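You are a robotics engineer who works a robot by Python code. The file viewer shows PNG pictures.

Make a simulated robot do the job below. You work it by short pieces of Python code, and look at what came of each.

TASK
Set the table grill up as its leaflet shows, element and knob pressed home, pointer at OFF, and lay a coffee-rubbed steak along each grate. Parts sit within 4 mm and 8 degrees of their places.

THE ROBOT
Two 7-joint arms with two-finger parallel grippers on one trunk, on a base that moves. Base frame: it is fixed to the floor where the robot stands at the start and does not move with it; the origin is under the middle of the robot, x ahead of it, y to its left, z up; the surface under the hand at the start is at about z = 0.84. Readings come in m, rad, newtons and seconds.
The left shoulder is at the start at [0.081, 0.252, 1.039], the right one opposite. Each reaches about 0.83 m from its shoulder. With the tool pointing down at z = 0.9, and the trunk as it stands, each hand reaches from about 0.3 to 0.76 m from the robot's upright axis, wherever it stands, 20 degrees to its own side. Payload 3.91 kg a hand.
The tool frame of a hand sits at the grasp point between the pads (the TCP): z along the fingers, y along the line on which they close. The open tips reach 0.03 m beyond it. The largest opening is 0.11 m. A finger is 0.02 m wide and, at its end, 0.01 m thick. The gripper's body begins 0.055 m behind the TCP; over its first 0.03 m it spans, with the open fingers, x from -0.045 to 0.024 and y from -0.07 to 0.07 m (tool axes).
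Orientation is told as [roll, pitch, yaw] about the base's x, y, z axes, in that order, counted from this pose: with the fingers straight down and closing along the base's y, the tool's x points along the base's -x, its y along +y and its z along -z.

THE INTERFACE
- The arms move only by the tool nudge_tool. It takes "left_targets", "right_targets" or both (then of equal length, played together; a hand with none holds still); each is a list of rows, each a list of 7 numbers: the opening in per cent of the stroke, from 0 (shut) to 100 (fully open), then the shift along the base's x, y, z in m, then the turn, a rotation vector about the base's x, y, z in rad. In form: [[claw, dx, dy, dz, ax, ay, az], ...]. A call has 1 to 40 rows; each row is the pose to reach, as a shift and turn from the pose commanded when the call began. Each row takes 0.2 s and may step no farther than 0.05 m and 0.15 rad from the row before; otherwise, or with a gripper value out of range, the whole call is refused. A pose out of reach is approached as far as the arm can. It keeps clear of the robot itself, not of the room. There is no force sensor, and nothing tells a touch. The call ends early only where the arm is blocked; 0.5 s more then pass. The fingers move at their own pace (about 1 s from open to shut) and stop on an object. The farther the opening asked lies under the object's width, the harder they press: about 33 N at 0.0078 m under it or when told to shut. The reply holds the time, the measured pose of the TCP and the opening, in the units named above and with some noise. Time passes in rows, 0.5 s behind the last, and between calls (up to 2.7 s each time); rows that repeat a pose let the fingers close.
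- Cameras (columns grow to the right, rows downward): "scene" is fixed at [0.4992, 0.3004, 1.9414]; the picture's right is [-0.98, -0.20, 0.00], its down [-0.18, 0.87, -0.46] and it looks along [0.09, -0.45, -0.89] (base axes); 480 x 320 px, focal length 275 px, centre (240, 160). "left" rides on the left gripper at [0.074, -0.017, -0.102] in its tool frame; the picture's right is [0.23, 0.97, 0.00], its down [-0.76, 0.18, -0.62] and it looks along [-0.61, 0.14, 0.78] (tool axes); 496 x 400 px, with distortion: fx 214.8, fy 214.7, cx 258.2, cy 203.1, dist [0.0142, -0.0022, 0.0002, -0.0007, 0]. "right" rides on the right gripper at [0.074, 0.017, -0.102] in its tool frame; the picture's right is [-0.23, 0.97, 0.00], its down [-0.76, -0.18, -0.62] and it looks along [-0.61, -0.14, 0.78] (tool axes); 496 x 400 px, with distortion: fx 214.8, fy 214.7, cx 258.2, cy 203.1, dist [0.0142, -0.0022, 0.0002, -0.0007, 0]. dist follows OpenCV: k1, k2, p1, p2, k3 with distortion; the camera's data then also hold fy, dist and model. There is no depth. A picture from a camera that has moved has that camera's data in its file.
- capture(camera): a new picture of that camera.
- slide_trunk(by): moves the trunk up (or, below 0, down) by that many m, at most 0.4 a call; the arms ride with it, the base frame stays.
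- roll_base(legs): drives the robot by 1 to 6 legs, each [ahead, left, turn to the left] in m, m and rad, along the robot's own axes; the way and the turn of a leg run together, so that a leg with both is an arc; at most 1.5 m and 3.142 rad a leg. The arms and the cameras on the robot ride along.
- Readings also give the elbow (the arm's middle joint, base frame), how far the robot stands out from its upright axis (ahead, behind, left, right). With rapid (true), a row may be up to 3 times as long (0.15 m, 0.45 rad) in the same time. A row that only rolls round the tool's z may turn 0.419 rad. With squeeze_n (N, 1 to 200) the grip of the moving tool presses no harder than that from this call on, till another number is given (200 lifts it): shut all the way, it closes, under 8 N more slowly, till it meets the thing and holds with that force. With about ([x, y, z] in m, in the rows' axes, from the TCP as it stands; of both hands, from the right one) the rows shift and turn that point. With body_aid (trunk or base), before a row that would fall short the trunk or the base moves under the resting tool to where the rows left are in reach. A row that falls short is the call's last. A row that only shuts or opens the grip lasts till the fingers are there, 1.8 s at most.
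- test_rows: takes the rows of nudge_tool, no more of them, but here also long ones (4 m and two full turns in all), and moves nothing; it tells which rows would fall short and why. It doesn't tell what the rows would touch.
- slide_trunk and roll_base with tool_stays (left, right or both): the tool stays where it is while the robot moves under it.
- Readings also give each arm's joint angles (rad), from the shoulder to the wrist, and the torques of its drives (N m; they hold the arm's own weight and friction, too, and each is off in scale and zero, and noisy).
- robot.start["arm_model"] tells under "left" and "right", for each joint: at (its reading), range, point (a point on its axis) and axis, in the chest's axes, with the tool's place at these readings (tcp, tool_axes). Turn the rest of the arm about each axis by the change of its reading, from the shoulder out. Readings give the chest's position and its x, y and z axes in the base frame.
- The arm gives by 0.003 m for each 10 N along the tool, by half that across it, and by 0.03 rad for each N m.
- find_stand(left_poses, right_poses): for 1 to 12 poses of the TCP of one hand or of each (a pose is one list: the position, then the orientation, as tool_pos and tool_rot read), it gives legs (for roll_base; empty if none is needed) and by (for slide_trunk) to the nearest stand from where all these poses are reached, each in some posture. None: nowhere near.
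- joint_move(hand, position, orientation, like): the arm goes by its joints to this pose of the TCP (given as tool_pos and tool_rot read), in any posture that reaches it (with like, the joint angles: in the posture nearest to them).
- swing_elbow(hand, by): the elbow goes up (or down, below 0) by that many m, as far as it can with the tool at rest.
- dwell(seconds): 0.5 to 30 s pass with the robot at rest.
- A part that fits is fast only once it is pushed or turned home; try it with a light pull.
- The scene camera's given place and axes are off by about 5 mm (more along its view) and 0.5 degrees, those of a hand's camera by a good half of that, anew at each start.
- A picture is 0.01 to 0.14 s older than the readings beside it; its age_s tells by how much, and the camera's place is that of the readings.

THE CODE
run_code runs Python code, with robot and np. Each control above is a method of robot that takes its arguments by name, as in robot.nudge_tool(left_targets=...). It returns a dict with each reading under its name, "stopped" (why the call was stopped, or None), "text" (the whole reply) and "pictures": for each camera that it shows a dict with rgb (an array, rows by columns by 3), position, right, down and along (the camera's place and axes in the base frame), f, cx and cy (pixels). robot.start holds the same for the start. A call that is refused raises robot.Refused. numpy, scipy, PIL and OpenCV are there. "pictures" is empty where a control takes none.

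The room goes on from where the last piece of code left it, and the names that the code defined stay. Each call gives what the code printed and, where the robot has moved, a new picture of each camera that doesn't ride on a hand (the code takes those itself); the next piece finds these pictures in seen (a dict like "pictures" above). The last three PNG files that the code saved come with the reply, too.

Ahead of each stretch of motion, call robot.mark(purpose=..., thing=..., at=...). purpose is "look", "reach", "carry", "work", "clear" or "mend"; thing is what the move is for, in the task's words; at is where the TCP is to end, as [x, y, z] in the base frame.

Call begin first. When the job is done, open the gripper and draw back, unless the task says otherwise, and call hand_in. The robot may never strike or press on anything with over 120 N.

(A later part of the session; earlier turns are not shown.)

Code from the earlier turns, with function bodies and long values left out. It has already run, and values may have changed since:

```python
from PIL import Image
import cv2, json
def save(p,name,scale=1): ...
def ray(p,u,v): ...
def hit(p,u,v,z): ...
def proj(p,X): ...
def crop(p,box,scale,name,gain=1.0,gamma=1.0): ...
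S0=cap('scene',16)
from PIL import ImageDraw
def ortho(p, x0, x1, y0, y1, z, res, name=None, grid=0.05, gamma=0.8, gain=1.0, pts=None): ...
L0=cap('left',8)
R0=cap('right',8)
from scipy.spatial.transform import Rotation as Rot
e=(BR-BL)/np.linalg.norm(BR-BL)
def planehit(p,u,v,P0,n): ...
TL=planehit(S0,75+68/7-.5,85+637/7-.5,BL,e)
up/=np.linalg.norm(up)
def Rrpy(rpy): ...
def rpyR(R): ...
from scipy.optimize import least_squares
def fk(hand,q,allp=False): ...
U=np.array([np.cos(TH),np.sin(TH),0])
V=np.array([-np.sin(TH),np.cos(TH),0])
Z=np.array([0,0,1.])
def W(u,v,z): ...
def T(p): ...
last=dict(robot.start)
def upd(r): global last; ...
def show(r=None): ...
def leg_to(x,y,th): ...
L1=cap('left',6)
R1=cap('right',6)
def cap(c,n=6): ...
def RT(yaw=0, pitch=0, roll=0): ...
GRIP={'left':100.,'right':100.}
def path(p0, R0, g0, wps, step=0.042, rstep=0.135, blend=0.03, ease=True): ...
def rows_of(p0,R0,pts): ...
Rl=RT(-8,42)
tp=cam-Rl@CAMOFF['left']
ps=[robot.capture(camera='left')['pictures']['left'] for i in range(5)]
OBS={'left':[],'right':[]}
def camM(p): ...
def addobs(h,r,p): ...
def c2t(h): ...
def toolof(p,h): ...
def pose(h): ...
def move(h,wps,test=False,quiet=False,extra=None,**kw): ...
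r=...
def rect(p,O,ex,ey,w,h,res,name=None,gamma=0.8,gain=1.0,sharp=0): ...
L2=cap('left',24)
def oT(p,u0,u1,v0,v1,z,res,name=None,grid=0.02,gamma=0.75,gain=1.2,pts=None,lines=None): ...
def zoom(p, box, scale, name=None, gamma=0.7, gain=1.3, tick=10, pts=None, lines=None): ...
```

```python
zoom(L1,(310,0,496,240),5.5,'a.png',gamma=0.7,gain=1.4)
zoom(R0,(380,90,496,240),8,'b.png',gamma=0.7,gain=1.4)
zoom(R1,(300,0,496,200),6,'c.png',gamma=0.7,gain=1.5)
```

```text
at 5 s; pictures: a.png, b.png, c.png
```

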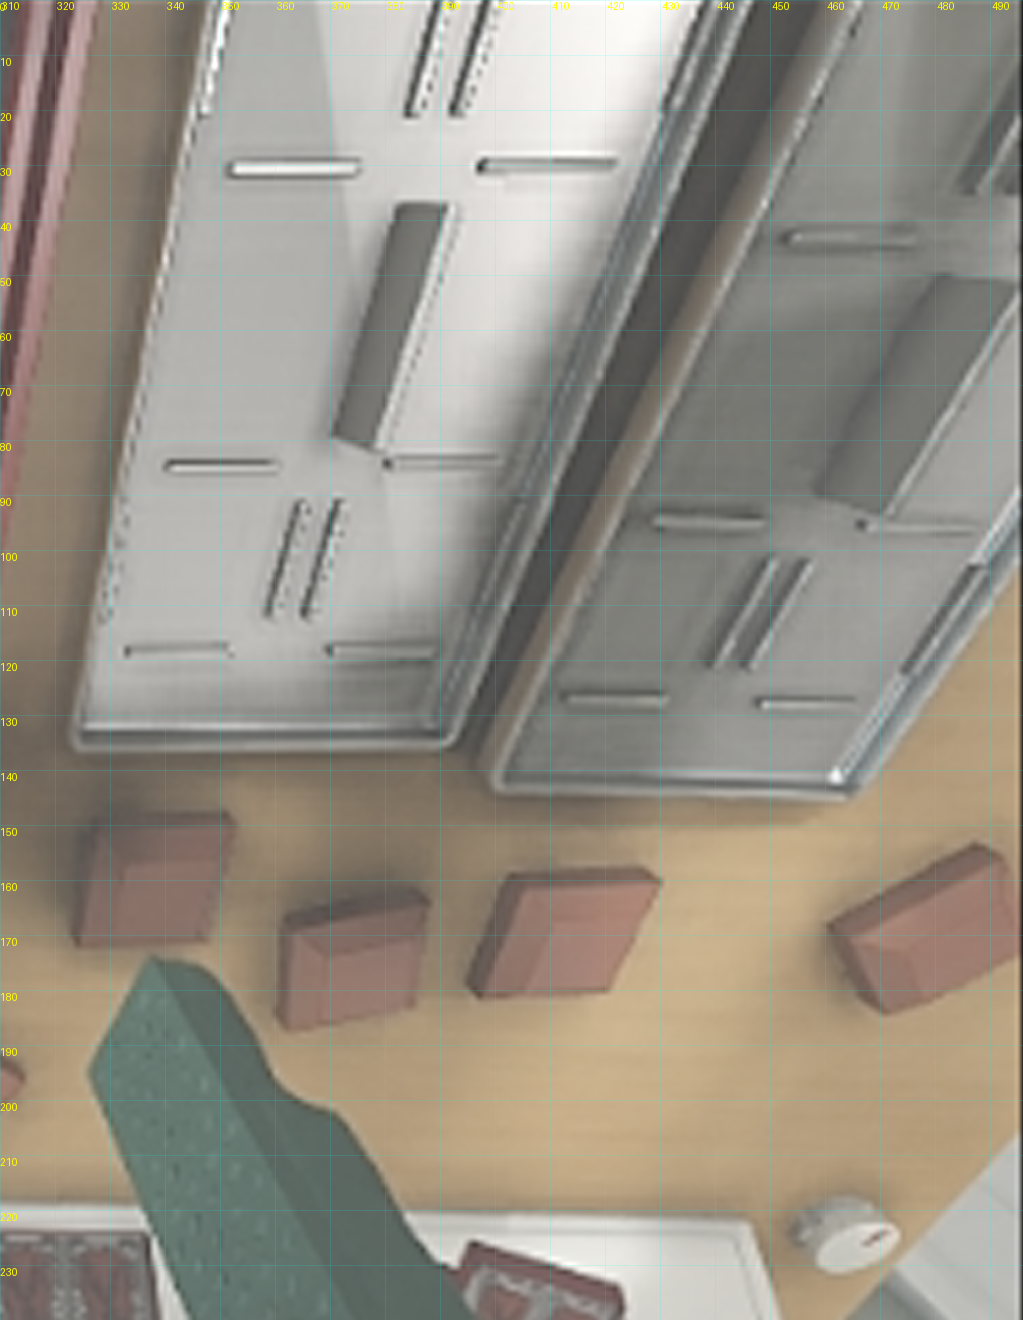

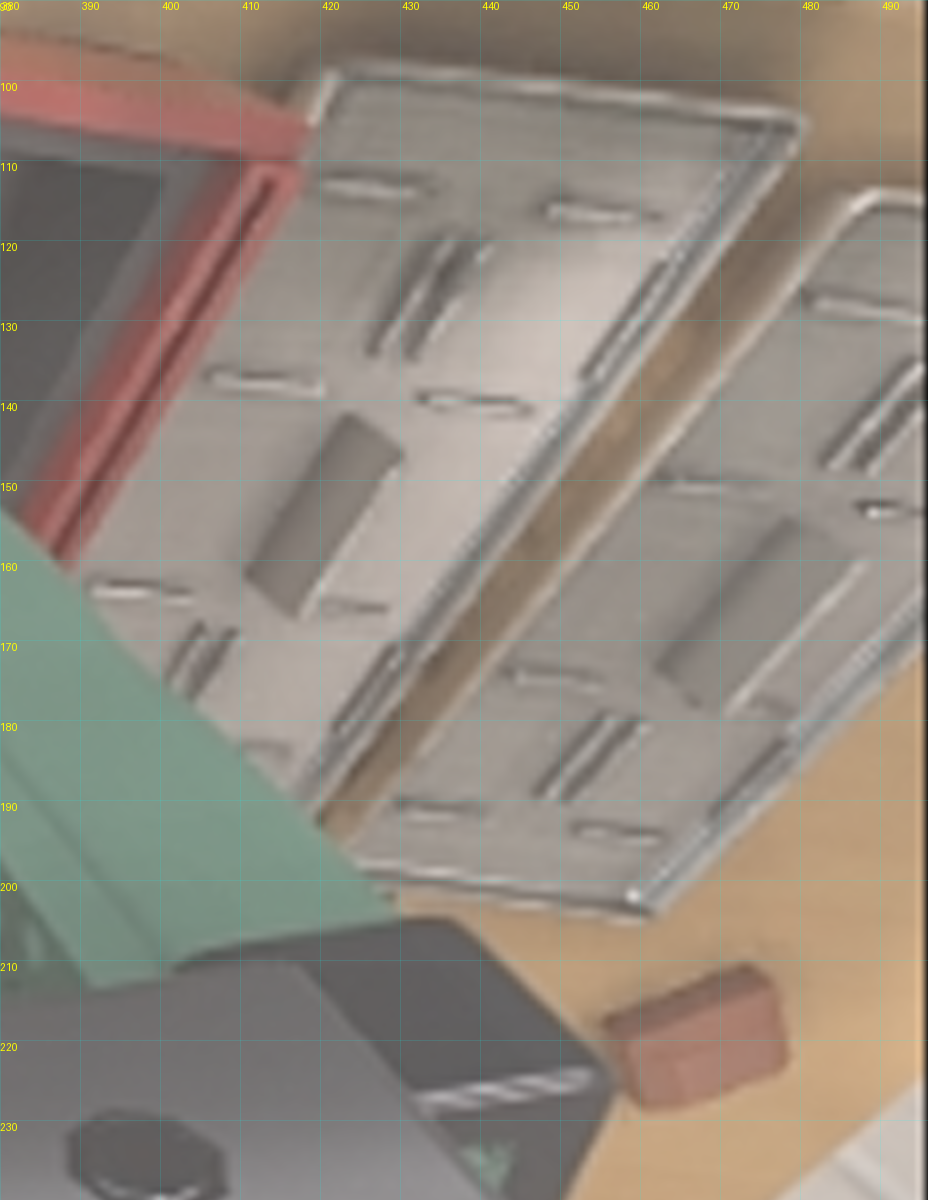

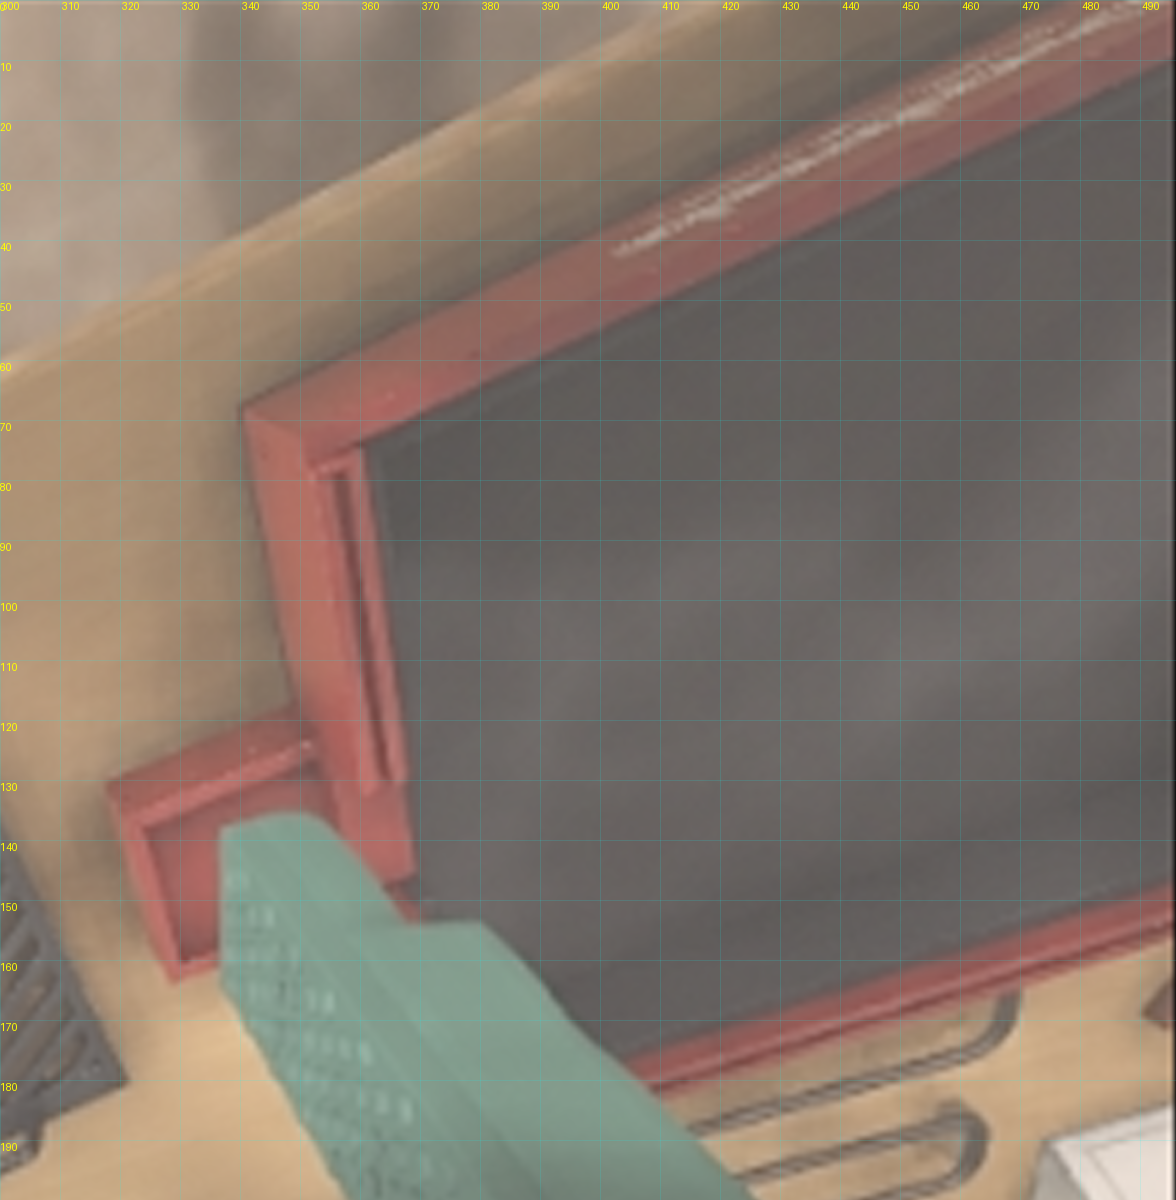

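```python
IM={'L0':L0,'L1':L1,'L2':L2,'R0':R0,'R1':R1,'S0':S0}
for k,p in IM.items(): p['cam']={'L':'left','R':'right','S':'scene'}[k[0]]
PT={}
def ob(img,box,scale,**kw):
    for k,xy in kw.items(): PT.setdefault(k,{})[img]=np.array(box[:2])+np.array(xy)/scale
ob('L0',(90,30),5.5,t1FL=(655,937),t1NL=(967,445),t1NR=(594,188),t1finN=(655,602),t1finF=(590,728),t1rLni=(762,602),t1rRni=(587,497),t1rLfi=(678,749),t1rLfo=(619,847),t1rLno=(838,470),t1rRno=(657,350),
   slotLn=(303,152),gbNL=(447,103),t2NR=(1015,538),t2FR=(691,985),t2FL=(930,1097),t2finN=(1009,845),t2finF=(924,937),t2rRni=(944,757),t2rRfi=(849,876),t2rRfo=(783,962),t2rLfo=(906,1023),t2rLfi=(975,948))
ob('L1',(310,0),5.5,t1FL=(455,748),t1finN=(455,204),t1finF=(381,451),t1rLni=(547,164),t1rRni=(293,168),t1rLfi=(442,462),t1rLfo=(382,651),t2FR=(492,795),t2FL=(858,800),t2finF=(884,514),t2rRni=(850,238),t2rRfi=(709,522),t2rRfo=(614,699),t2rLfo=(806,703),t2rLfi=(918,528))
ob('R0',(380,90),8,t1NL=(807,120),t1NR=(330,60),t1finN=(407,455),t1finF=(303,619),t1rLni=(475,403),t1rRni=(265,381),t1rLfi=(345,607),t1rLno=(603,212),t1rRno=(377,188),t2FL=(652,921),t2finN=(866,562),t2finF=(724,714),t2rRfi=(553,680),t2rRfo=(441,807),t2rLfo=(617,833),t2NR=(860,187))
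ob('R0',(200,60),6,slotLn=(1283,316),gbNL=(1205,222),gbNR=(310,75),gtFL=(930,952),slotRn=(326,160),slotRf=(243,843),slotLf=(925,921),poN=(75,393),poF=(70,582),piN=(90,413),piF=(87,567),notchF=(315,594))
ob('R1',(300,0),6,gbNR=(240,405),slotRn=(340,472),poN=(121,822),poF=(173,984),piN=(143,827),piF=(182,962),notchF=(415,877))
ob('L1',(0,0),4.5,gtFL=(1340,795),slotRf=(543,735),slotLf=(1327,758),poN=(125,175),poF=(262,448),piN=(160,207),piF=(268,424),notchF=(522,428))
CAL={c:np.zeros(6) for c in ['left','right','scene']}
def corr(p,cal=None):
    cal=CAL[p['cam']] if cal is None else cal
    M=camM(p); q=dict(p); q['position']=np.asarray(p['position'])+M@cal[:3]
    M=M@Rot.from_rotvec(cal[3:]).as_matrix(); q['right'],q['down'],q['along']=M.T; return q
def tri(obs,raw=False):
    A_=np.zeros((3,3)); b=np.zeros(3)
    for img,uv in obs.items():
        p=IM[img] if raw else corr(IM[img]); d=ray(p,*uv); Q=np.eye(3)-np.outer(d,d); A_+=Q; b+=Q@p['position']
    X=np.linalg.solve(A_,b); return X,[round(float(np.linalg.norm(proj(IM[i] if raw else corr(IM[i]),X)-uv)),1) for i,uv in obs.items()]
for k,o in PT.items():
    if len(o)>1:
        X,res=tri(o); print(k,np.round(T(X),4),dict(zip(o,res)))
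zoom(L0,(140,120,400,240),5,'a.png',gamma=0.6,gain=1.5)
zoom(R0,(130,120,390,240),5,'b.png',gamma=0.6,gain=1.5)
```

```text
t1FL [0.6302 0.2045 0.8566] {'L0': 0.8, 'L1': 1.1}
t1NL [0.4115 0.1975 0.8475] {'L0': 0.0, 'R0': 0.0}
t1NR [0.4163 0.0767 0.8425] {'L0': 0.4, 'R0': 0.3}
t1finN [0.4994 0.1415 0.8673] {'L0': 0.6, 'L1': 2.4, 'R0': 1.2}
t1finF [0.5499 0.1434 0.8682] {'L0': 0.8, 'L1': 1.7, 'R0': 1.0}
t1rLni [0.4907 0.1719 0.8433] {'L0': 0.5, 'L1': 2.4, 'R0': 1.2}
t1rRni [0.4927 0.11   0.8433] {'L0': 0.4, 'L1': 1.7, 'R0': 0.8}
t1rLfi [0.5548 0.174  0.8443] {'L0': 0.5, 'L1': 1.0, 'R0': 0.7}
t1rLfo [0.6041 0.1749 0.8493] {'L0': 0.5, 'L1': 0.7}
t1rLno [0.4406 0.1698 0.8412] {'L0': 0.7, 'R0': 0.6}
t1rRno [0.4428 0.1084 0.8409] {'L0': 0.4, 'R0': 0.3}
slotLn [0.4325 0.0309 0.9094] {'L0': 0.3, 'R0': 0.2}
gbNL [0.4213 0.0373 0.8414] {'L0': 0.4, 'R0': 0.3}
t2NR [0.4254 0.2273 0.8439] {'L0': 0.6, 'R0': 0.6}
t2FR [0.6488 0.2288 0.8496] {'L0': 0.3, 'L1': 0.4}
t2FL [0.649  0.3498 0.8463] {'L0': 0.4, 'L1': 2.0, 'R0': 0.9}
t2finN [0.5115 0.2882 0.8639] {'L0': 0.2, 'R0': 0.2}
t2finF [0.5611 0.2855 0.8671] {'L0': 0.1, 'L1': 1.6, 'R0': 0.9}
t2rRni [0.5018 0.2529 0.8501] {'L0': 0.3, 'L1': 0.4}
t2rRfi [0.5685 0.2556 0.8433] {'L0': 0.4, 'L1': 2.8, 'R0': 1.4}
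t2rRfo [0.6204 0.2563 0.841 ] {'L0': 0.7, 'L1': 2.3, 'R0': 1.4}
t2rLfo [0.6195 0.3168 0.8428] {'L0': 0.3, 'L1': 2.0, 'R0': 1.1}
t2rLfi [0.5663 0.3139 0.8498] {'L0': 0.5, 'L1': 0.7}
gbNR [ 0.4181 -0.2591  0.8571] {'R0': 0.9, 'R1': 1.0}
gtFL [0.6935 0.043  0.9001] {'R0': 0.5, 'L1': 0.7}
slotRn [ 0.4299 -0.2522  0.9153] {'R0': 0.6, 'R1': 0.6}
slotRf [ 0.6744 -0.2525  0.9048] {'R0': 0.4, 'L1': 0.5}
slotLf [0.6799 0.0364 0.8963] {'R0': 0.6, 'L1': 0.9}
poN [ 0.5168 -0.3243  0.8764] {'R0': 0.6, 'R1': 0.2, 'L1': 1.2}
poF [ 0.5859 -0.3238  0.8776] {'R0': 1.0, 'R1': 0.8, 'L1': 0.6}
piN [ 0.5229 -0.3187  0.8762] {'R0': 0.8, 'R1': 0.6, 'L1': 0.4}
piF [ 0.5789 -0.3183  0.8771] {'R0': 0.8, 'R1': 0.6, 'L1': 0.4}
notchF [ 0.5772 -0.2366  0.8792] {'R0': 0.4, 'R1': 0.4, 'L1': 0.7}
at 5 s; pictures: a.png, b.png
```

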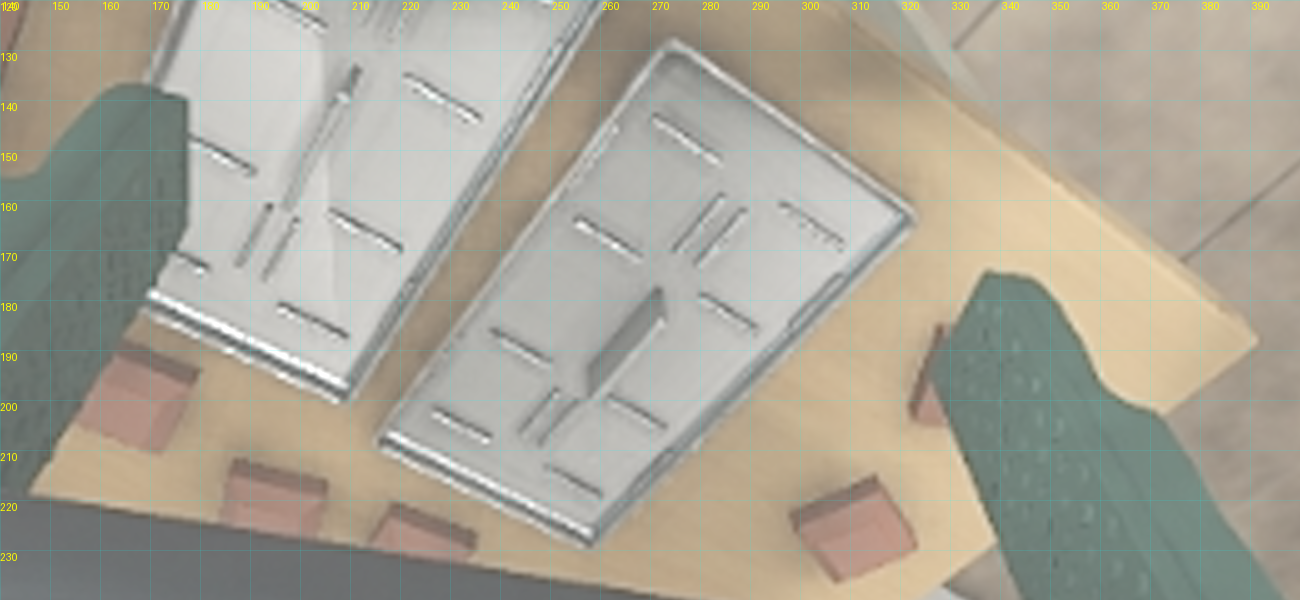

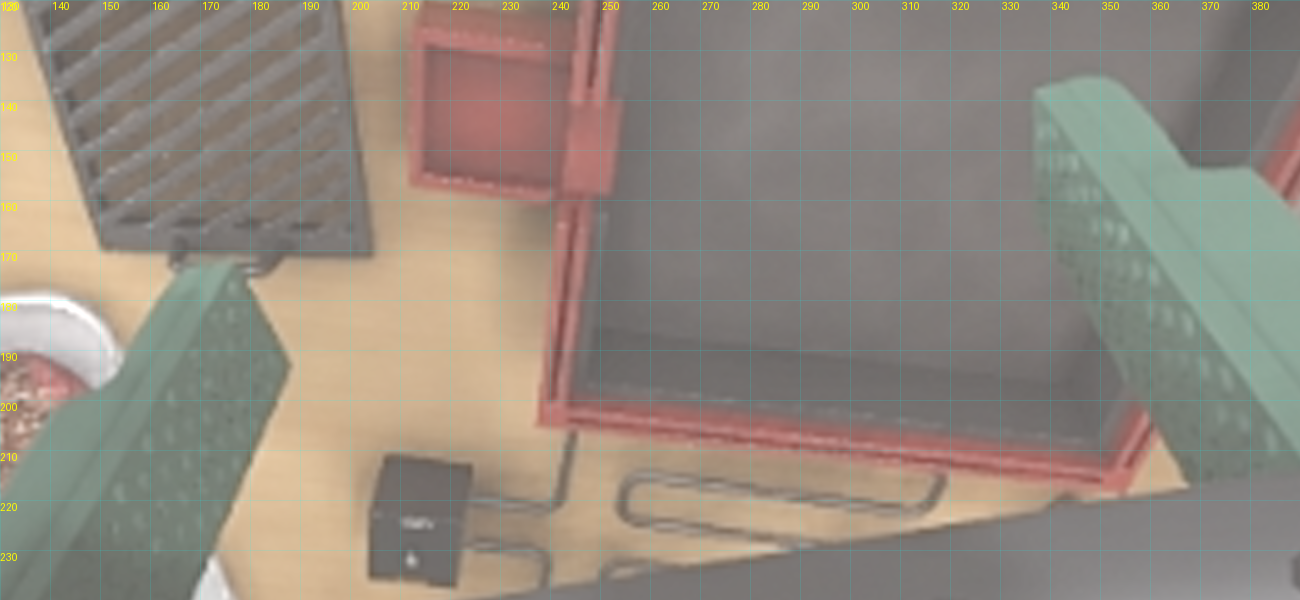

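```python
FING={'left':[((1,-1),(177.6,139.6)),((-1,-1),(177.6,164.8)),((1,1),(337.2,174)),((-1,1),(325.8,194.8))],
      'right':[((1,1),(336.6,138.2)),((-1,1),(336.8,164)),((1,-1),(177.6,172.4)),((-1,-1),(188.2,193))]}
def toolcam(h,cal=None):
    t,Rc=c2t(h); p={k:IM['L0'][k] for k in ['f','fy','cx','cy','dist']}; p['position']=t; p['right'],p['down'],p['along']=Rc.T; p['cam']=h
    return corr(p,cal)
for h in FING:
    p=toolcam(h,np.zeros(6))
    for (sx,sy),uv in FING[h]: print(h,sx,sy,np.round(hit(p,*uv,0.03),4),np.round(planehit(p,*uv,np.array([0,sy*0.055,0]),np.array([0,1.,0])),4))
```

```text
left 1 -1 [ 0.01   -0.0554  0.03  ] [ 0.0107 -0.055   0.0285]
left -1 -1 [-0.0085 -0.0555  0.03  ] [-0.0075 -0.055   0.0283]
left 1 1 [0.0097 0.0551 0.03  ] [0.0098 0.055  0.0297]
left -1 1 [-0.0092  0.0549  0.03  ] [-0.0093  0.055   0.0301]
right 1 1 [0.0105 0.0534 0.03  ] [0.0078 0.055  0.0357]
right -1 1 [-0.0083  0.0535  0.03  ] [-0.0117  0.055   0.0355]
right 1 -1 [ 0.0104 -0.0563  0.03  ] [ 0.0115 -0.055   0.0277]
right -1 -1 [-0.008  -0.0567  0.03  ] [-0.0062 -0.055   0.027 ]
at 5 s; pictures: none, as the robot has not moved
```

```python
STAND={'L0':0,'R0':0,'S0':-1,'L1':1,'R1':1,'L2':1}
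SOFF={}; IOFF={}; XYZ={}
REF=1
def adj(name,cal=None,soff=None,ioff=None):
    p=IM[name]; q=corr(p,cal); s=SOFF.get(STAND[name],np.zeros(3)) if soff is None else soff
    io=IOFF.get(name,np.zeros(6)) if ioff is None else ioff
    Rz=Rot.from_rotvec([0,0,s[2]]).as_matrix(); M=Rot.from_rotvec(io[3:]).as_matrix()@Rz@camM(q)
    q['position']=Rz@q['position']+[s[0],s[1],0]+io[:3]; q['right'],q['down'],q['along']=M.T; return q
def BA(verbose=True,px=0.5):
    global XYZ
    names=[k for k,o in PT.items() if len(o)>1]; imgs=sorted({i for k in names for i in PT[k]}); stands=sorted({STAND[i] for i in imgs}-{-1,REF})
    cams=['left','right','scene']
    X0=np.array([XYZ[k] if k in XYZ else tri(PT[k])[0] for k in names])
    x0=np.concatenate([CAL[c] for c in cams]+[SOFF.get(s,np.zeros(3)) for s in stands]+[IOFF.get(i,np.zeros(6)) for i in imgs]+[X0.ravel(),[0.0093]])
    idx={i:[j for j,k in enumerate(names) if i in PT[k]] for i in imgs}; uvs={i:np.array([PT[names[j]][i] for j in idx[i]]) for i in imgs}
    def un(x):
        cal={c:x[6*j:6*j+6] for j,c in enumerate(cams)}; o=18
        so={s:x[o+3*j:o+3*j+3] for j,s in enumerate(stands)}; o+=3*len(stands)
        io={i:x[o+6*j:o+6*j+6] for j,i in enumerate(imgs)}; o+=6*len(imgs)
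        return cal,so,io,x[o:-1].reshape(-1,3),x[-1]
    tc={h:toolcam(h,np.zeros(6)) for h in FING}
    def f(x):
        cal,so,io,X,a=un(x); r=[]
        for i in imgs:
            q=adj(i,cal[IM[i]['cam']],so.get(STAND[i],np.zeros(3)),io[i]); r.append(((proj(q,X[idx[i]])-uvs[i])/px).ravel())
            r.append(io[i]/np.array([3e-4]*3+[6e-4]*3))
        for h in FING:
            q=corr(tc[h],cal[h]); r.append(((proj(q,np.array([[sx*a,sy*0.055,0.03] for (sx,sy),_ in FING[h]]))-np.array([u for _,u in FING[h]]))/1.0).ravel())
            r.append(cal[h]/np.array([0.002]*3+[0.004]*3))
        r.append(cal['scene']/np.array([0.005,0.005,0.008]+[0.008]*3))
        for s in stands: r.append(so[s]/np.array([0.002,0.002,0.003]))
        return np.concatenate(r)
    sol=least_squares(f,x0,loss='soft_l1',f_scale=1.5,x_scale=0.001)
    cal,so,io,X,a=un(sol.x); CAL.update(cal); SOFF.update(so); IOFF.update(io); XYZ.update(dict(zip(names,X)))
    for c in cams: print(c,np.round(cal[c]*1000,1))
    print('stands',{s:np.round(v*1000,1) for s,v in so.items()},'a',round(a,4),'cost',round(sol.cost,1))
    for k in names:
        if verbose is True or (verbose and any(k.startswith(v) for v in verbose)):
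            print(k,np.round(T(XYZ[k]),4),{i:round(float(np.linalg.norm(proj(adj(i),XYZ[k])-uv)),1) for i,uv in PT[k].items()})
BA()
```

```text
left [ 0.6  0.1  0.7 -1.7 -2.6 -2.2]
right [ 1.7  0.3  0.3 -2.5  0.1  0.6]
scene [-0. -0. -0.  0. -0.  0.]
stands {0: array([-0.8,  0.8,  1.2])} a 0.0093 cost 18.8
t1FL [0.6331 0.2065 0.8528] {'L0': 0.7, 'L1': 0.5}
t1NL [0.4112 0.1982 0.8499] {'L0': 0.2, 'R0': 0.3}
t1NR [0.4162 0.0782 0.8449] {'L0': 0.1, 'R0': 0.1}
t1finN [0.4995 0.1422 0.8678] {'L0': 0.5, 'L1': 0.4, 'R0': 0.3}
t1finF [0.5501 0.1441 0.869 ] {'L0': 0.6, 'L1': 0.2, 'R0': 0.3}
t1rLni [0.491  0.1726 0.8439] {'L0': 0.1, 'L1': 0.1, 'R0': 0.2}
t1rRni [0.4932 0.1107 0.8438] {'L0': 0.2, 'L1': 0.1, 'R0': 0.2}
t1rLfi [0.5556 0.1748 0.8443] {'L0': 0.2, 'L1': 0.5, 'R0': 0.8}
t1rLfo [0.6067 0.1764 0.8453] {'L0': 0.3, 'L1': 0.2}
t1rLno [0.4403 0.1708 0.8441] {'L0': 0.3, 'R0': 0.4}
t1rRno [0.4425 0.1098 0.8434] {'L0': 0.1, 'R0': 0.1}
slotLn [0.4322 0.0327 0.9112] {'L0': 0.0, 'R0': 0.0}
gbNL [0.4212 0.039  0.8438] {'L0': 0.1, 'R0': 0.2}
t2NR [0.425  0.2276 0.847 ] {'L0': 0.3, 'R0': 0.3}
t2FR [0.6519 0.231  0.8454] {'L0': 0.0, 'L1': 0.0}
t2FL [0.6496 0.3512 0.846 ] {'L0': 0.4, 'L1': 0.2, 'R0': 0.2}
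t2finN [0.5105 0.2886 0.8663] {'L0': 0.4, 'R0': 0.5}
t2finF [0.5617 0.2867 0.8664] {'L0': 0.2, 'L1': 0.4, 'R0': 0.5}
t2rRni [0.5034 0.2553 0.8451] {'L0': 0.0, 'L1': 0.0}
t2rRfi [0.5688 0.2565 0.8438] {'L0': 0.4, 'L1': 0.6, 'R0': 0.5}
t2rRfo [0.6206 0.2572 0.8419] {'L0': 0.4, 'L1': 0.3, 'R0': 0.7}
t2rLfo [0.6199 0.3179 0.8428] {'L0': 0.0, 'L1': 0.0, 'R0': 0.1}
t2rLfi [0.5687 0.3173 0.8447] {'L0': 0.2, 'L1': 0.1}
gbNR [ 0.4202 -0.2565  0.8531] {'R0': 0.3, 'R1': 0.3}
gtFL [0.6884 0.0407 0.9083] {'R0': 0.3, 'L1': 0.2}
slotRn [ 0.432  -0.2497  0.9119] {'R0': 0.1, 'R1': 0.1}
slotRf [ 0.6724 -0.2496  0.9096] {'R0': 0.1, 'L1': 0.1}
slotLf [0.6754 0.0345 0.904 ] {'R0': 0.4, 'L1': 0.3}
poN [ 0.5172 -0.3224  0.8791] {'R0': 0.4, 'R1': 0.7, 'L1': 0.4}
poF [ 0.5865 -0.322   0.88  ] {'R0': 0.4, 'R1': 0.3, 'L1': 0.2}
piN [ 0.5236 -0.3169  0.8787] {'R0': 0.1, 'R1': 0.2, 'L1': 0.1}
piF [ 0.5794 -0.3165  0.8797] {'R0': 0.1, 'R1': 0.2, 'L1': 0.2}
notchF [ 0.5773 -0.2353  0.8816] {'R0': 0.5, 'R1': 0.8, 'L1': 0.2}
at 5 s; pictures: none, as the robot has not moved
```

```python
def snap(name,h,n=8,stand=None):
    p=cap(h,n); IM[name]=p; STAND[name]=CUR if stand is None else stand; return p
CUR=1
def mark(purpose,thing,p): robot.mark(purpose=purpose,thing=thing,at=[float(x) for x in p])
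def up180(p,name,scale=2.6,gamma=0.75,gain=1.3):
    a=(255*np.clip(p['rgb']*gain/255,0,1)**gamma).astype(np.uint8)[:270]
    Image.fromarray(a).rotate(180).resize((int(496*scale),int(270*scale)),Image.BICUBIC).save(name)
mark('reach','the first tray',W(0.5245,0.1431,0.877))
move('left',[(W(0.745,0.17,1.03),RT(-8,30),100)])
L3=snap('L3','left',16); up180(L3,'a.png',3)
rect(adj('L3'),TL-0.03*up+0.2*e,e,-up,0.22,0.27,0.00022,'b.png',gain=1.4)
```

```text
left 3 rows t 5.7 stopped None T [0.7463 0.1702 1.0291] err mm [ 1.3  0.2 -0.9] roterr 0.41 w 0.1101 elbowT [0.544 0.457 1.108] q [2.447, 0.878, -1.454, 1.93, -1.752, 1.593, -2.044] chest [0.2056, -0.051, 1.0495]
at 6 s; pictures: scene, a.png, b.png
```

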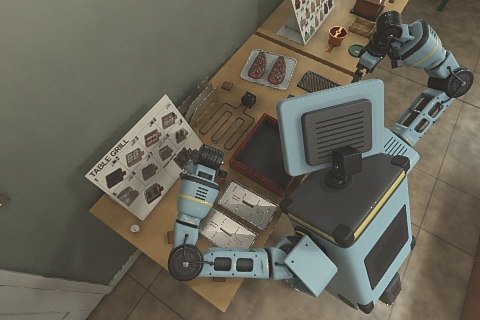

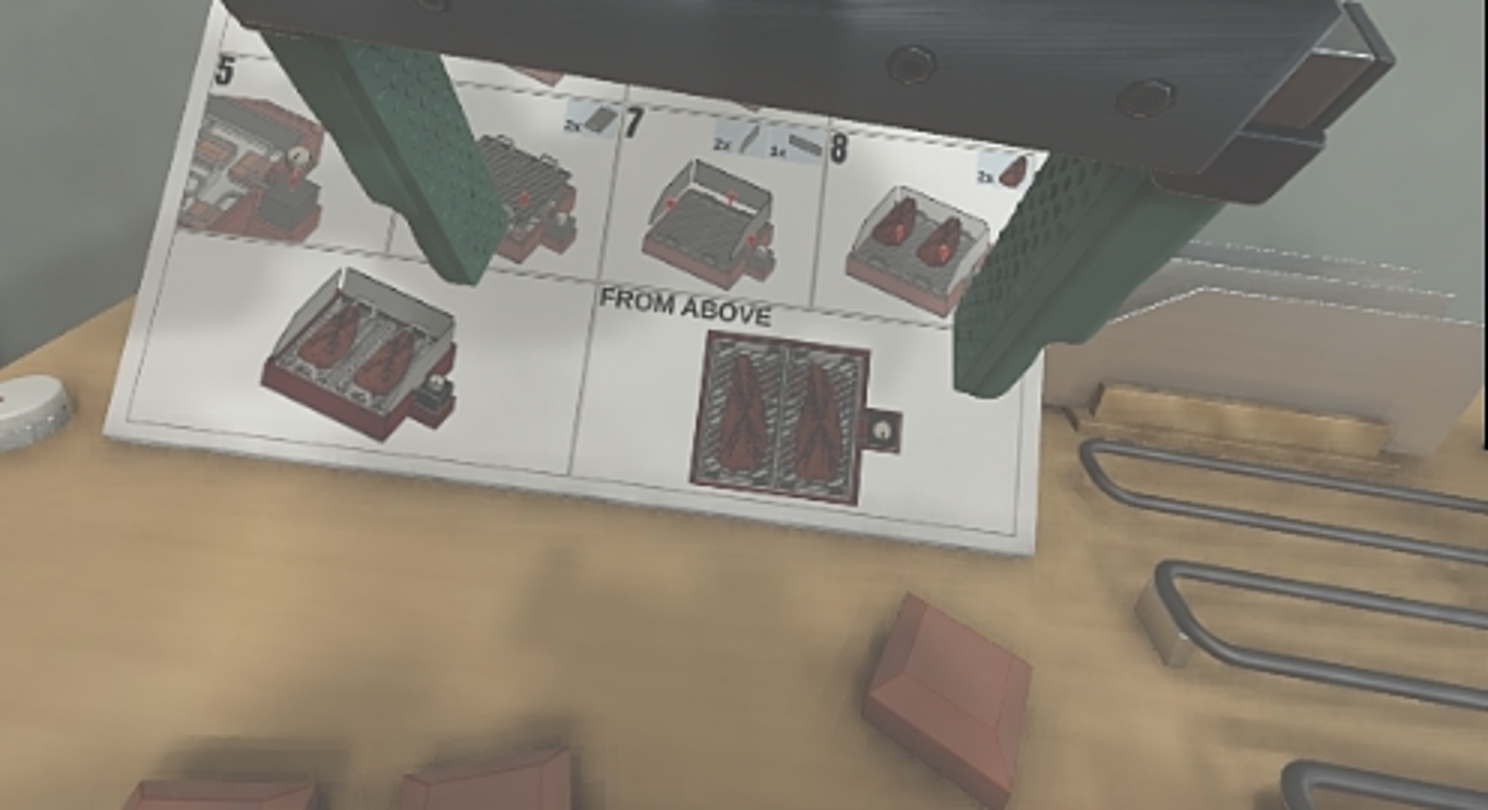

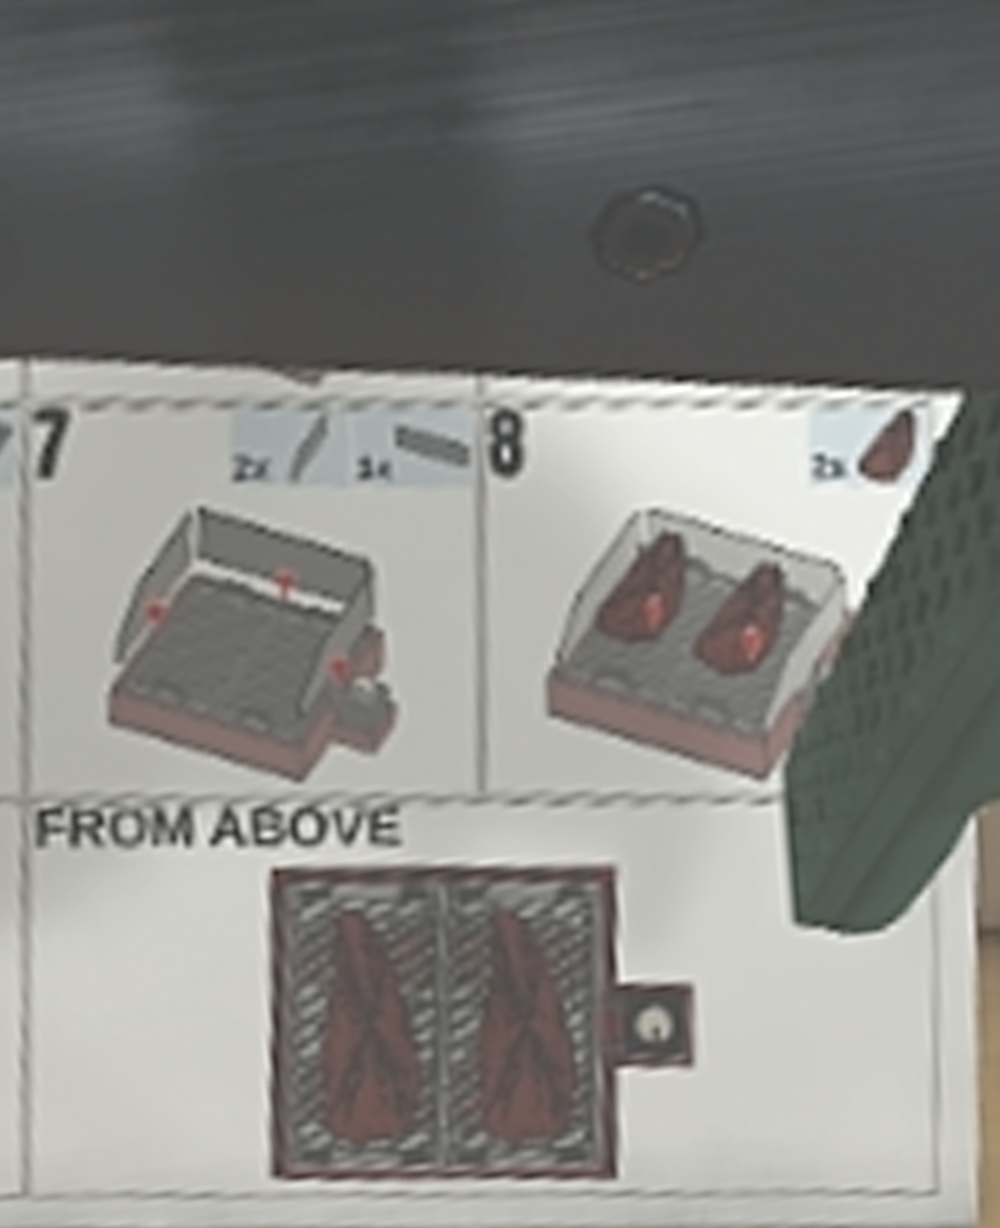

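```python
move('left',[(W(0.56,0.146,0.965),RT(1,3),45),(W(0.5245,0.1431,0.925),RT(2,0),35)])
L4=snap('L4','left'); up180(L4,'a.png',3)
zoom(adj('L4'),(100,0,400,240),4.5,'b.png',pts=[T(XYZ[k]) for k in XYZ if k.startswith('t1')])
```

```text
left 7 rows t 7.5 stopped None T [0.5245 0.1428 0.9253] err mm [ 0.  -0.3  0.3] roterr 0.28 w 0.0387 elbowT [0.559 0.448 1.089] q [2.384, 0.845, -1.496, 2.396, -1.29, 1.621, -1.34] chest [0.2079, -0.0516, 1.0444]
at 7 s; pictures: scene, a.png, b.png
```

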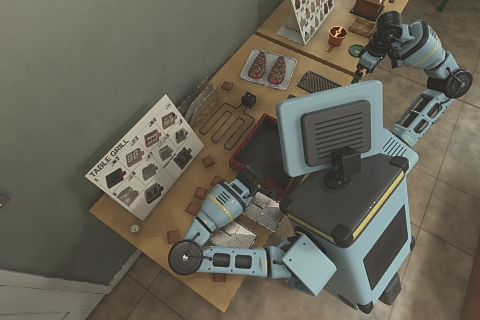

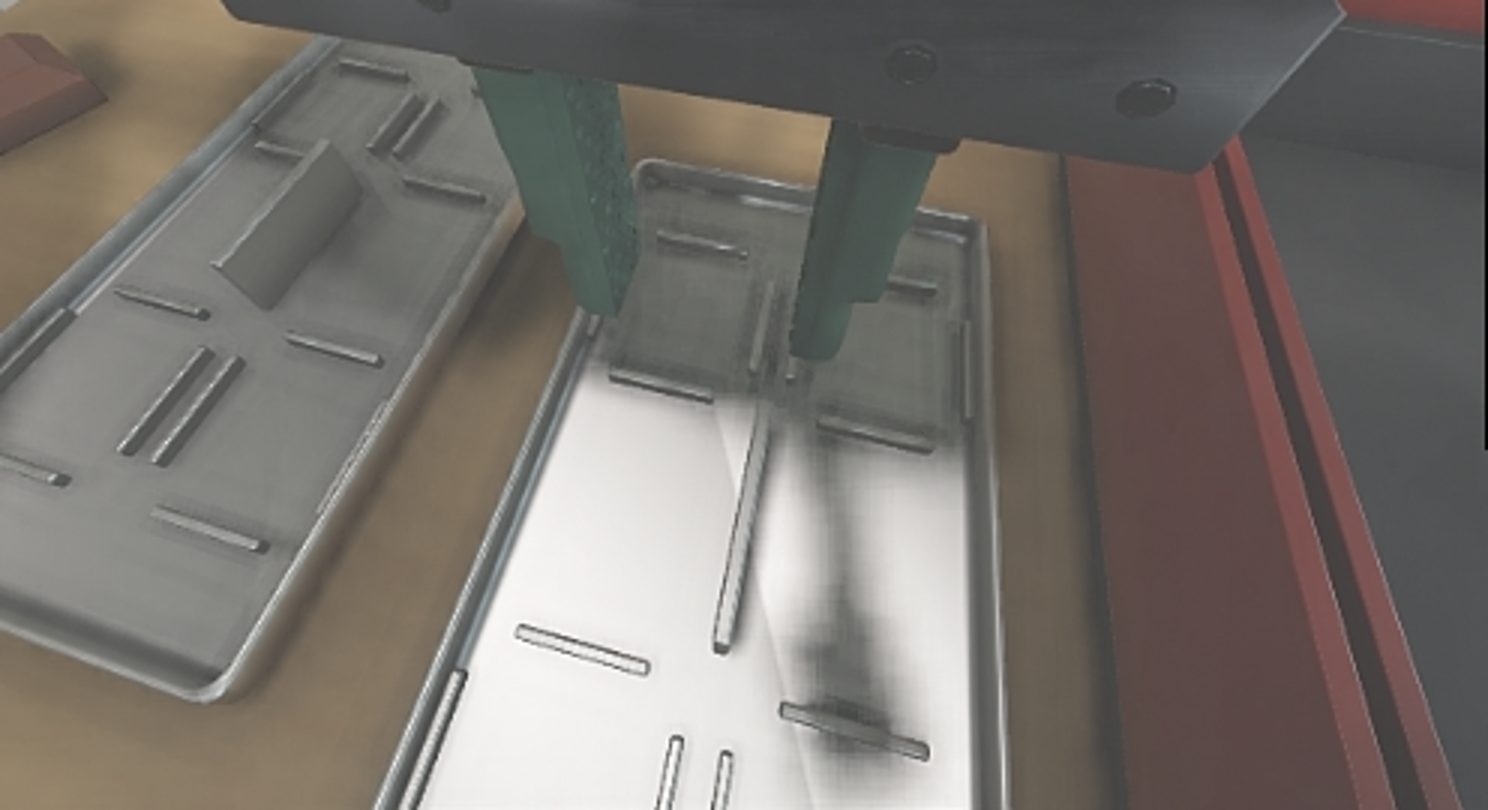

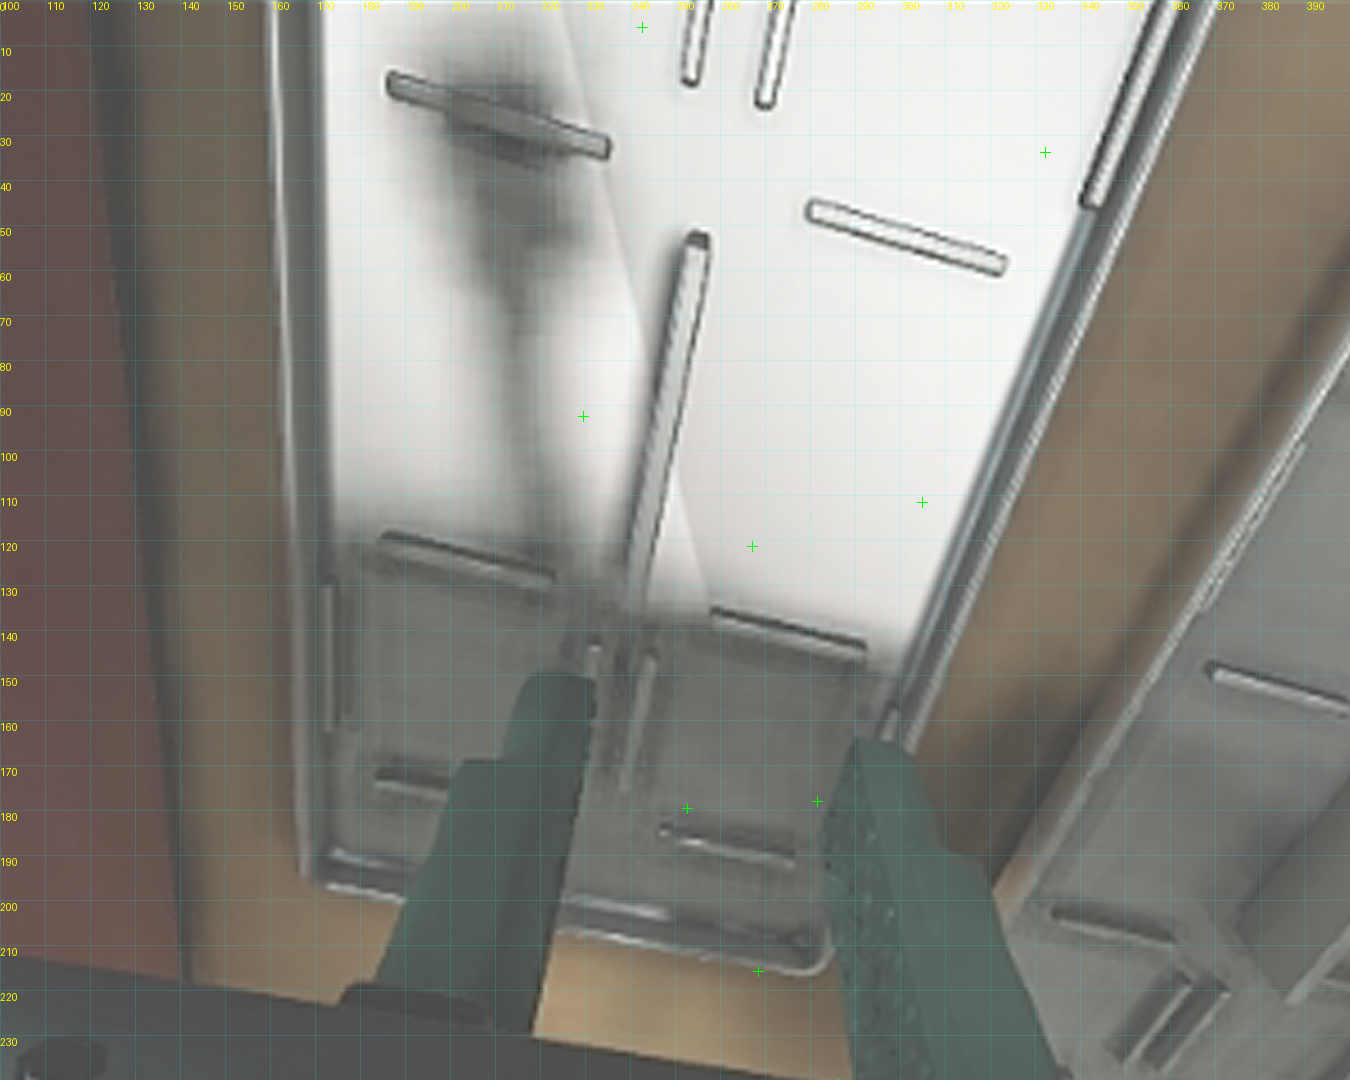

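```python
q=adj('L4'); print(T(q['position']),T(q['along']),T(q['right']))
for k in XYZ:
    if k.startswith('t1'): print(k,np.round(T(XYZ[k]),4),np.round(proj(q,XYZ[k]),1))
print(CAL,SOFF)
for n,uv,z in [('rLni',(301,53),.844),('rRni',(211,26),.844),('finN',(255,55),.868),('rLfi',(275,141),.844),('rLfo',(262,188),.844)]: print(n,np.round(T(hit(q,*uv,z)),4))
```

```text
[0.45221663 0.1231669  1.02829422] [ 0.59898353  0.15910714 -0.78479529] [-0.26129125  0.96525279 -0.00373415]
t1FL [0.6331 0.2065 0.8528] [286.2 240.7]
t1NL [0.4112 0.1982 0.8499] [401.3 -12.3]
t1NR [0.4162 0.0782 0.8449] [194.7 -81.9]
t1finN [0.4995 0.1422 0.8678] [267.2 121.4]
t1finF [0.5501 0.1441 0.869 ] [252.7 179.7]
t1rLni [0.491  0.1726 0.8439] [305.1 111.7]
t1rRni [0.4932 0.1107 0.8438] [229.7  92.5]
t1rLfi [0.5556 0.1748 0.8443] [281.7 178. ]
t1rLfo [0.6067 0.1764 0.8453] [268.5 215.9]
t1rLno [0.4403 0.1708 0.8441] [332.4  33.9]
t1rRno [0.4425 0.1098 0.8434] [242.7   6. ]
{'left': array([ 0.00062092,  0.00010039,  0.00072233, -0.00169579, -0.00258503,
       -0.00219334]), 'right': array([ 0.00167036,  0.00026101,  0.00029701, -0.00247729,  0.00011394,
        0.00058868]), 'scene': array([-5.36170756e-18, -3.02223398e-17, -4.67951440e-17,  8.10048098e-17,
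       -9.23407894e-17,  3.16462181e-17])} {0: array([-0.00082883,  0.00077853,  0.00115887])}
rLni [0.4554 0.1545 0.844 ]
rRni [0.4575 0.0917 0.844 ]
finN [0.4633 0.1236 0.868 ]
rLfi [0.521  0.1566 0.844 ]
rLfo [0.5726 0.1591 0.844 ]
at 7 s; pictures: none, as the robot has not moved
```

```python
show(); print(last['text'])
zoom(adj('L4'),(0,0,496,270),3,'a.png',tick=20,pts=[T(XYZ[k]) for k in XYZ],lines=[[(0.432,0.0335,0.91),(0.673,0.0335,0.91)],[(0.421,0.039,0.842),(0.688,0.04,0.842)]])
S1=cap('scene',8); S1['cam']='scene'
a=oT(S0,0.35,1.05,-0.4,0.55,0.84,0.001,grid=0.05); b=oT(S1,0.35,1.05,-0.4,0.55,0.84,0.001,grid=0.05)
im=Image.new('RGB',(a.width*2,a.height)); im.paste(a,(0,0)); im.paste(b,(a.width,0)); im.save('b.png')
```

```text
t 7.5 stopped None base [0.1518, -0.0148, -0.577] chest [0.2079, -0.0516, 1.0444]
left T [0.5241 0.1445 0.9243] W [0.5406, -0.0576, 0.9243] rpy [ -0.1   0.2 -19.5] w 0.0387 elbow [0.6843, 0.212, 1.0892] q [2.384, 0.845, -1.496, 2.396, -1.29, 1.621, -1.34]
right T [ 0.3788 -0.4007  1.2045] W [0.2056, -0.5117, 1.2045] rpy [  0.1  -0.1 -32.9] w 0.1101 elbow [-0.0596, -0.4934, 1.2388] q [0.724, 2.182, 0.599, 1.782, -0.723, 2.019, -2.569]
t: 7.5
left_tool_pos: [0.5406, -0.0576, 0.9243]
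left_tool_rot: [-0.001, 0.004, -0.34]
left_gripper_width: 0.0387
left_joint angles: [2.384, 0.845, -1.496, 2.396, -1.29, 1.621, -1.34]
left_joint torques: [11.88, -1.02, 6.69, -2.39, 0.1, -0.09, 0.01]
left_elbow: [0.6843, 0.212, 1.0892]
right_tool_pos: [0.2056, -0.5117, 1.2045]
right_tool_rot: [0.002, -0.001, -0.575]
right_gripper_width: 0.1101
right_joint angles: [0.724, 2.182, 0.599, 1.782, -0.723, 2.019, -2.569]
right_joint torques: [4.62, 9.18, 4.41, -4.21, 0.06, 0.02, -0.03]
right_elbow: [-0.0596, -0.4934, 1.2388]
left joints allow a turn about the tool's z of: [1.745, -4.363]
trunk travel left (down, up): [-0.3, 0.214]
robot x, y, heading: [0.1518, -0.0148, -0.577]
stands out: [0.41, 0.316, 0.547, 0.595]
chest position: [0.2079, -0.0516, 1.0444]
chest axes: [[0.6962, -0.4521, -0.5576], [0.5445, 0.8387, 0.0], [0.4677, -0.3036, 0.8301]]
at 7 s; pictures: a.png, b.png
```

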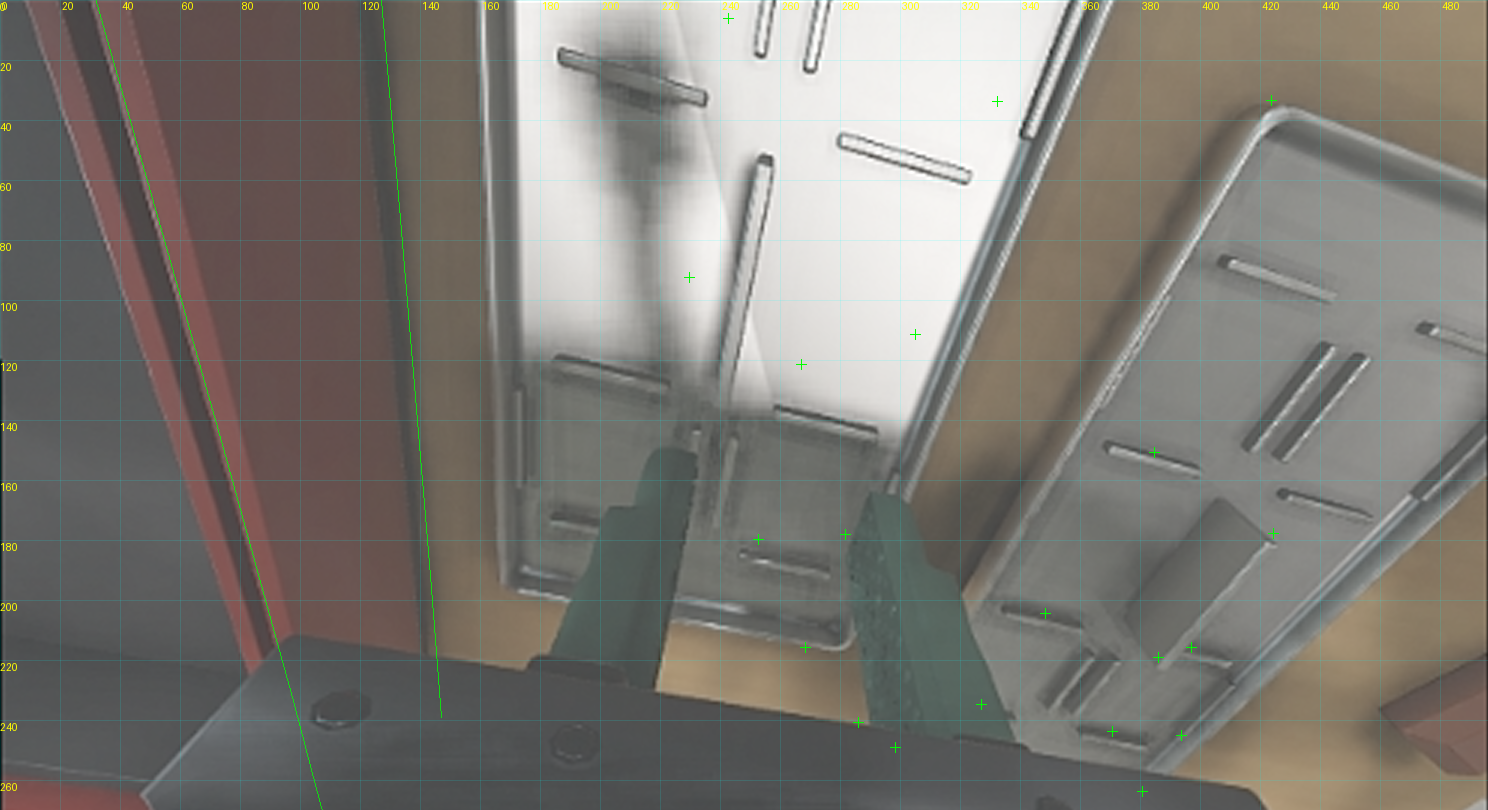

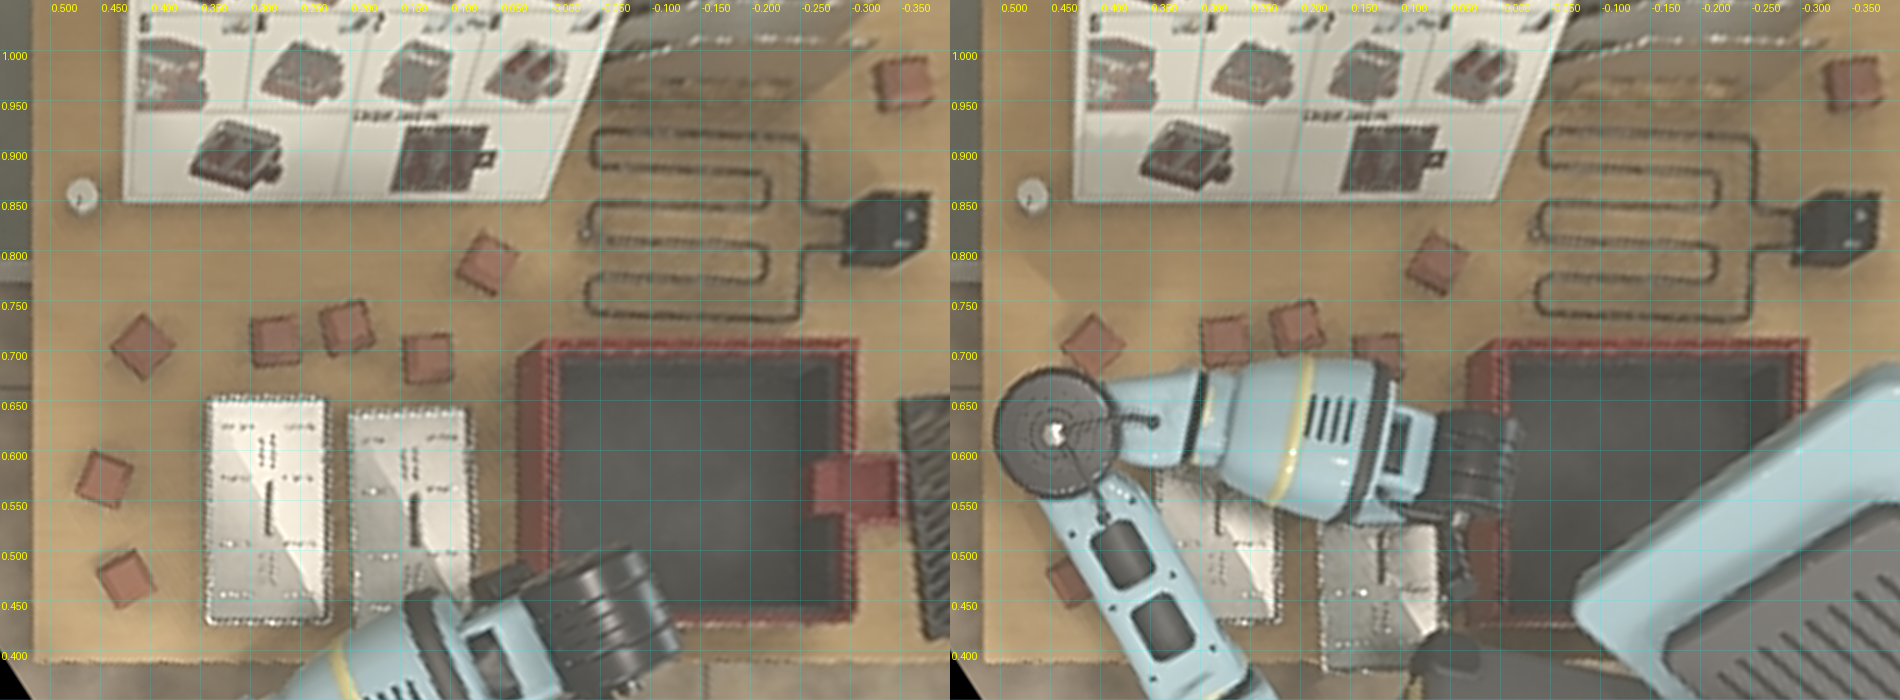

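```python
oT(adj('L4'),0.42,0.62,0.04,0.24,0.8445,0.0002,'a.png',grid=0.01,gain=1.0)
oT(adj('L4'),0.42,0.66,0.2,0.38,0.8445,0.0002,'b.png',grid=0.01,gain=1.3)
oT(adj('L4'),0.42,0.72,-0.04,0.08,0.91,0.0003,'c.png',grid=0.01,gain=1.5)
```

```text
at 7 s; pictures: a.png, b.png, c.png
```

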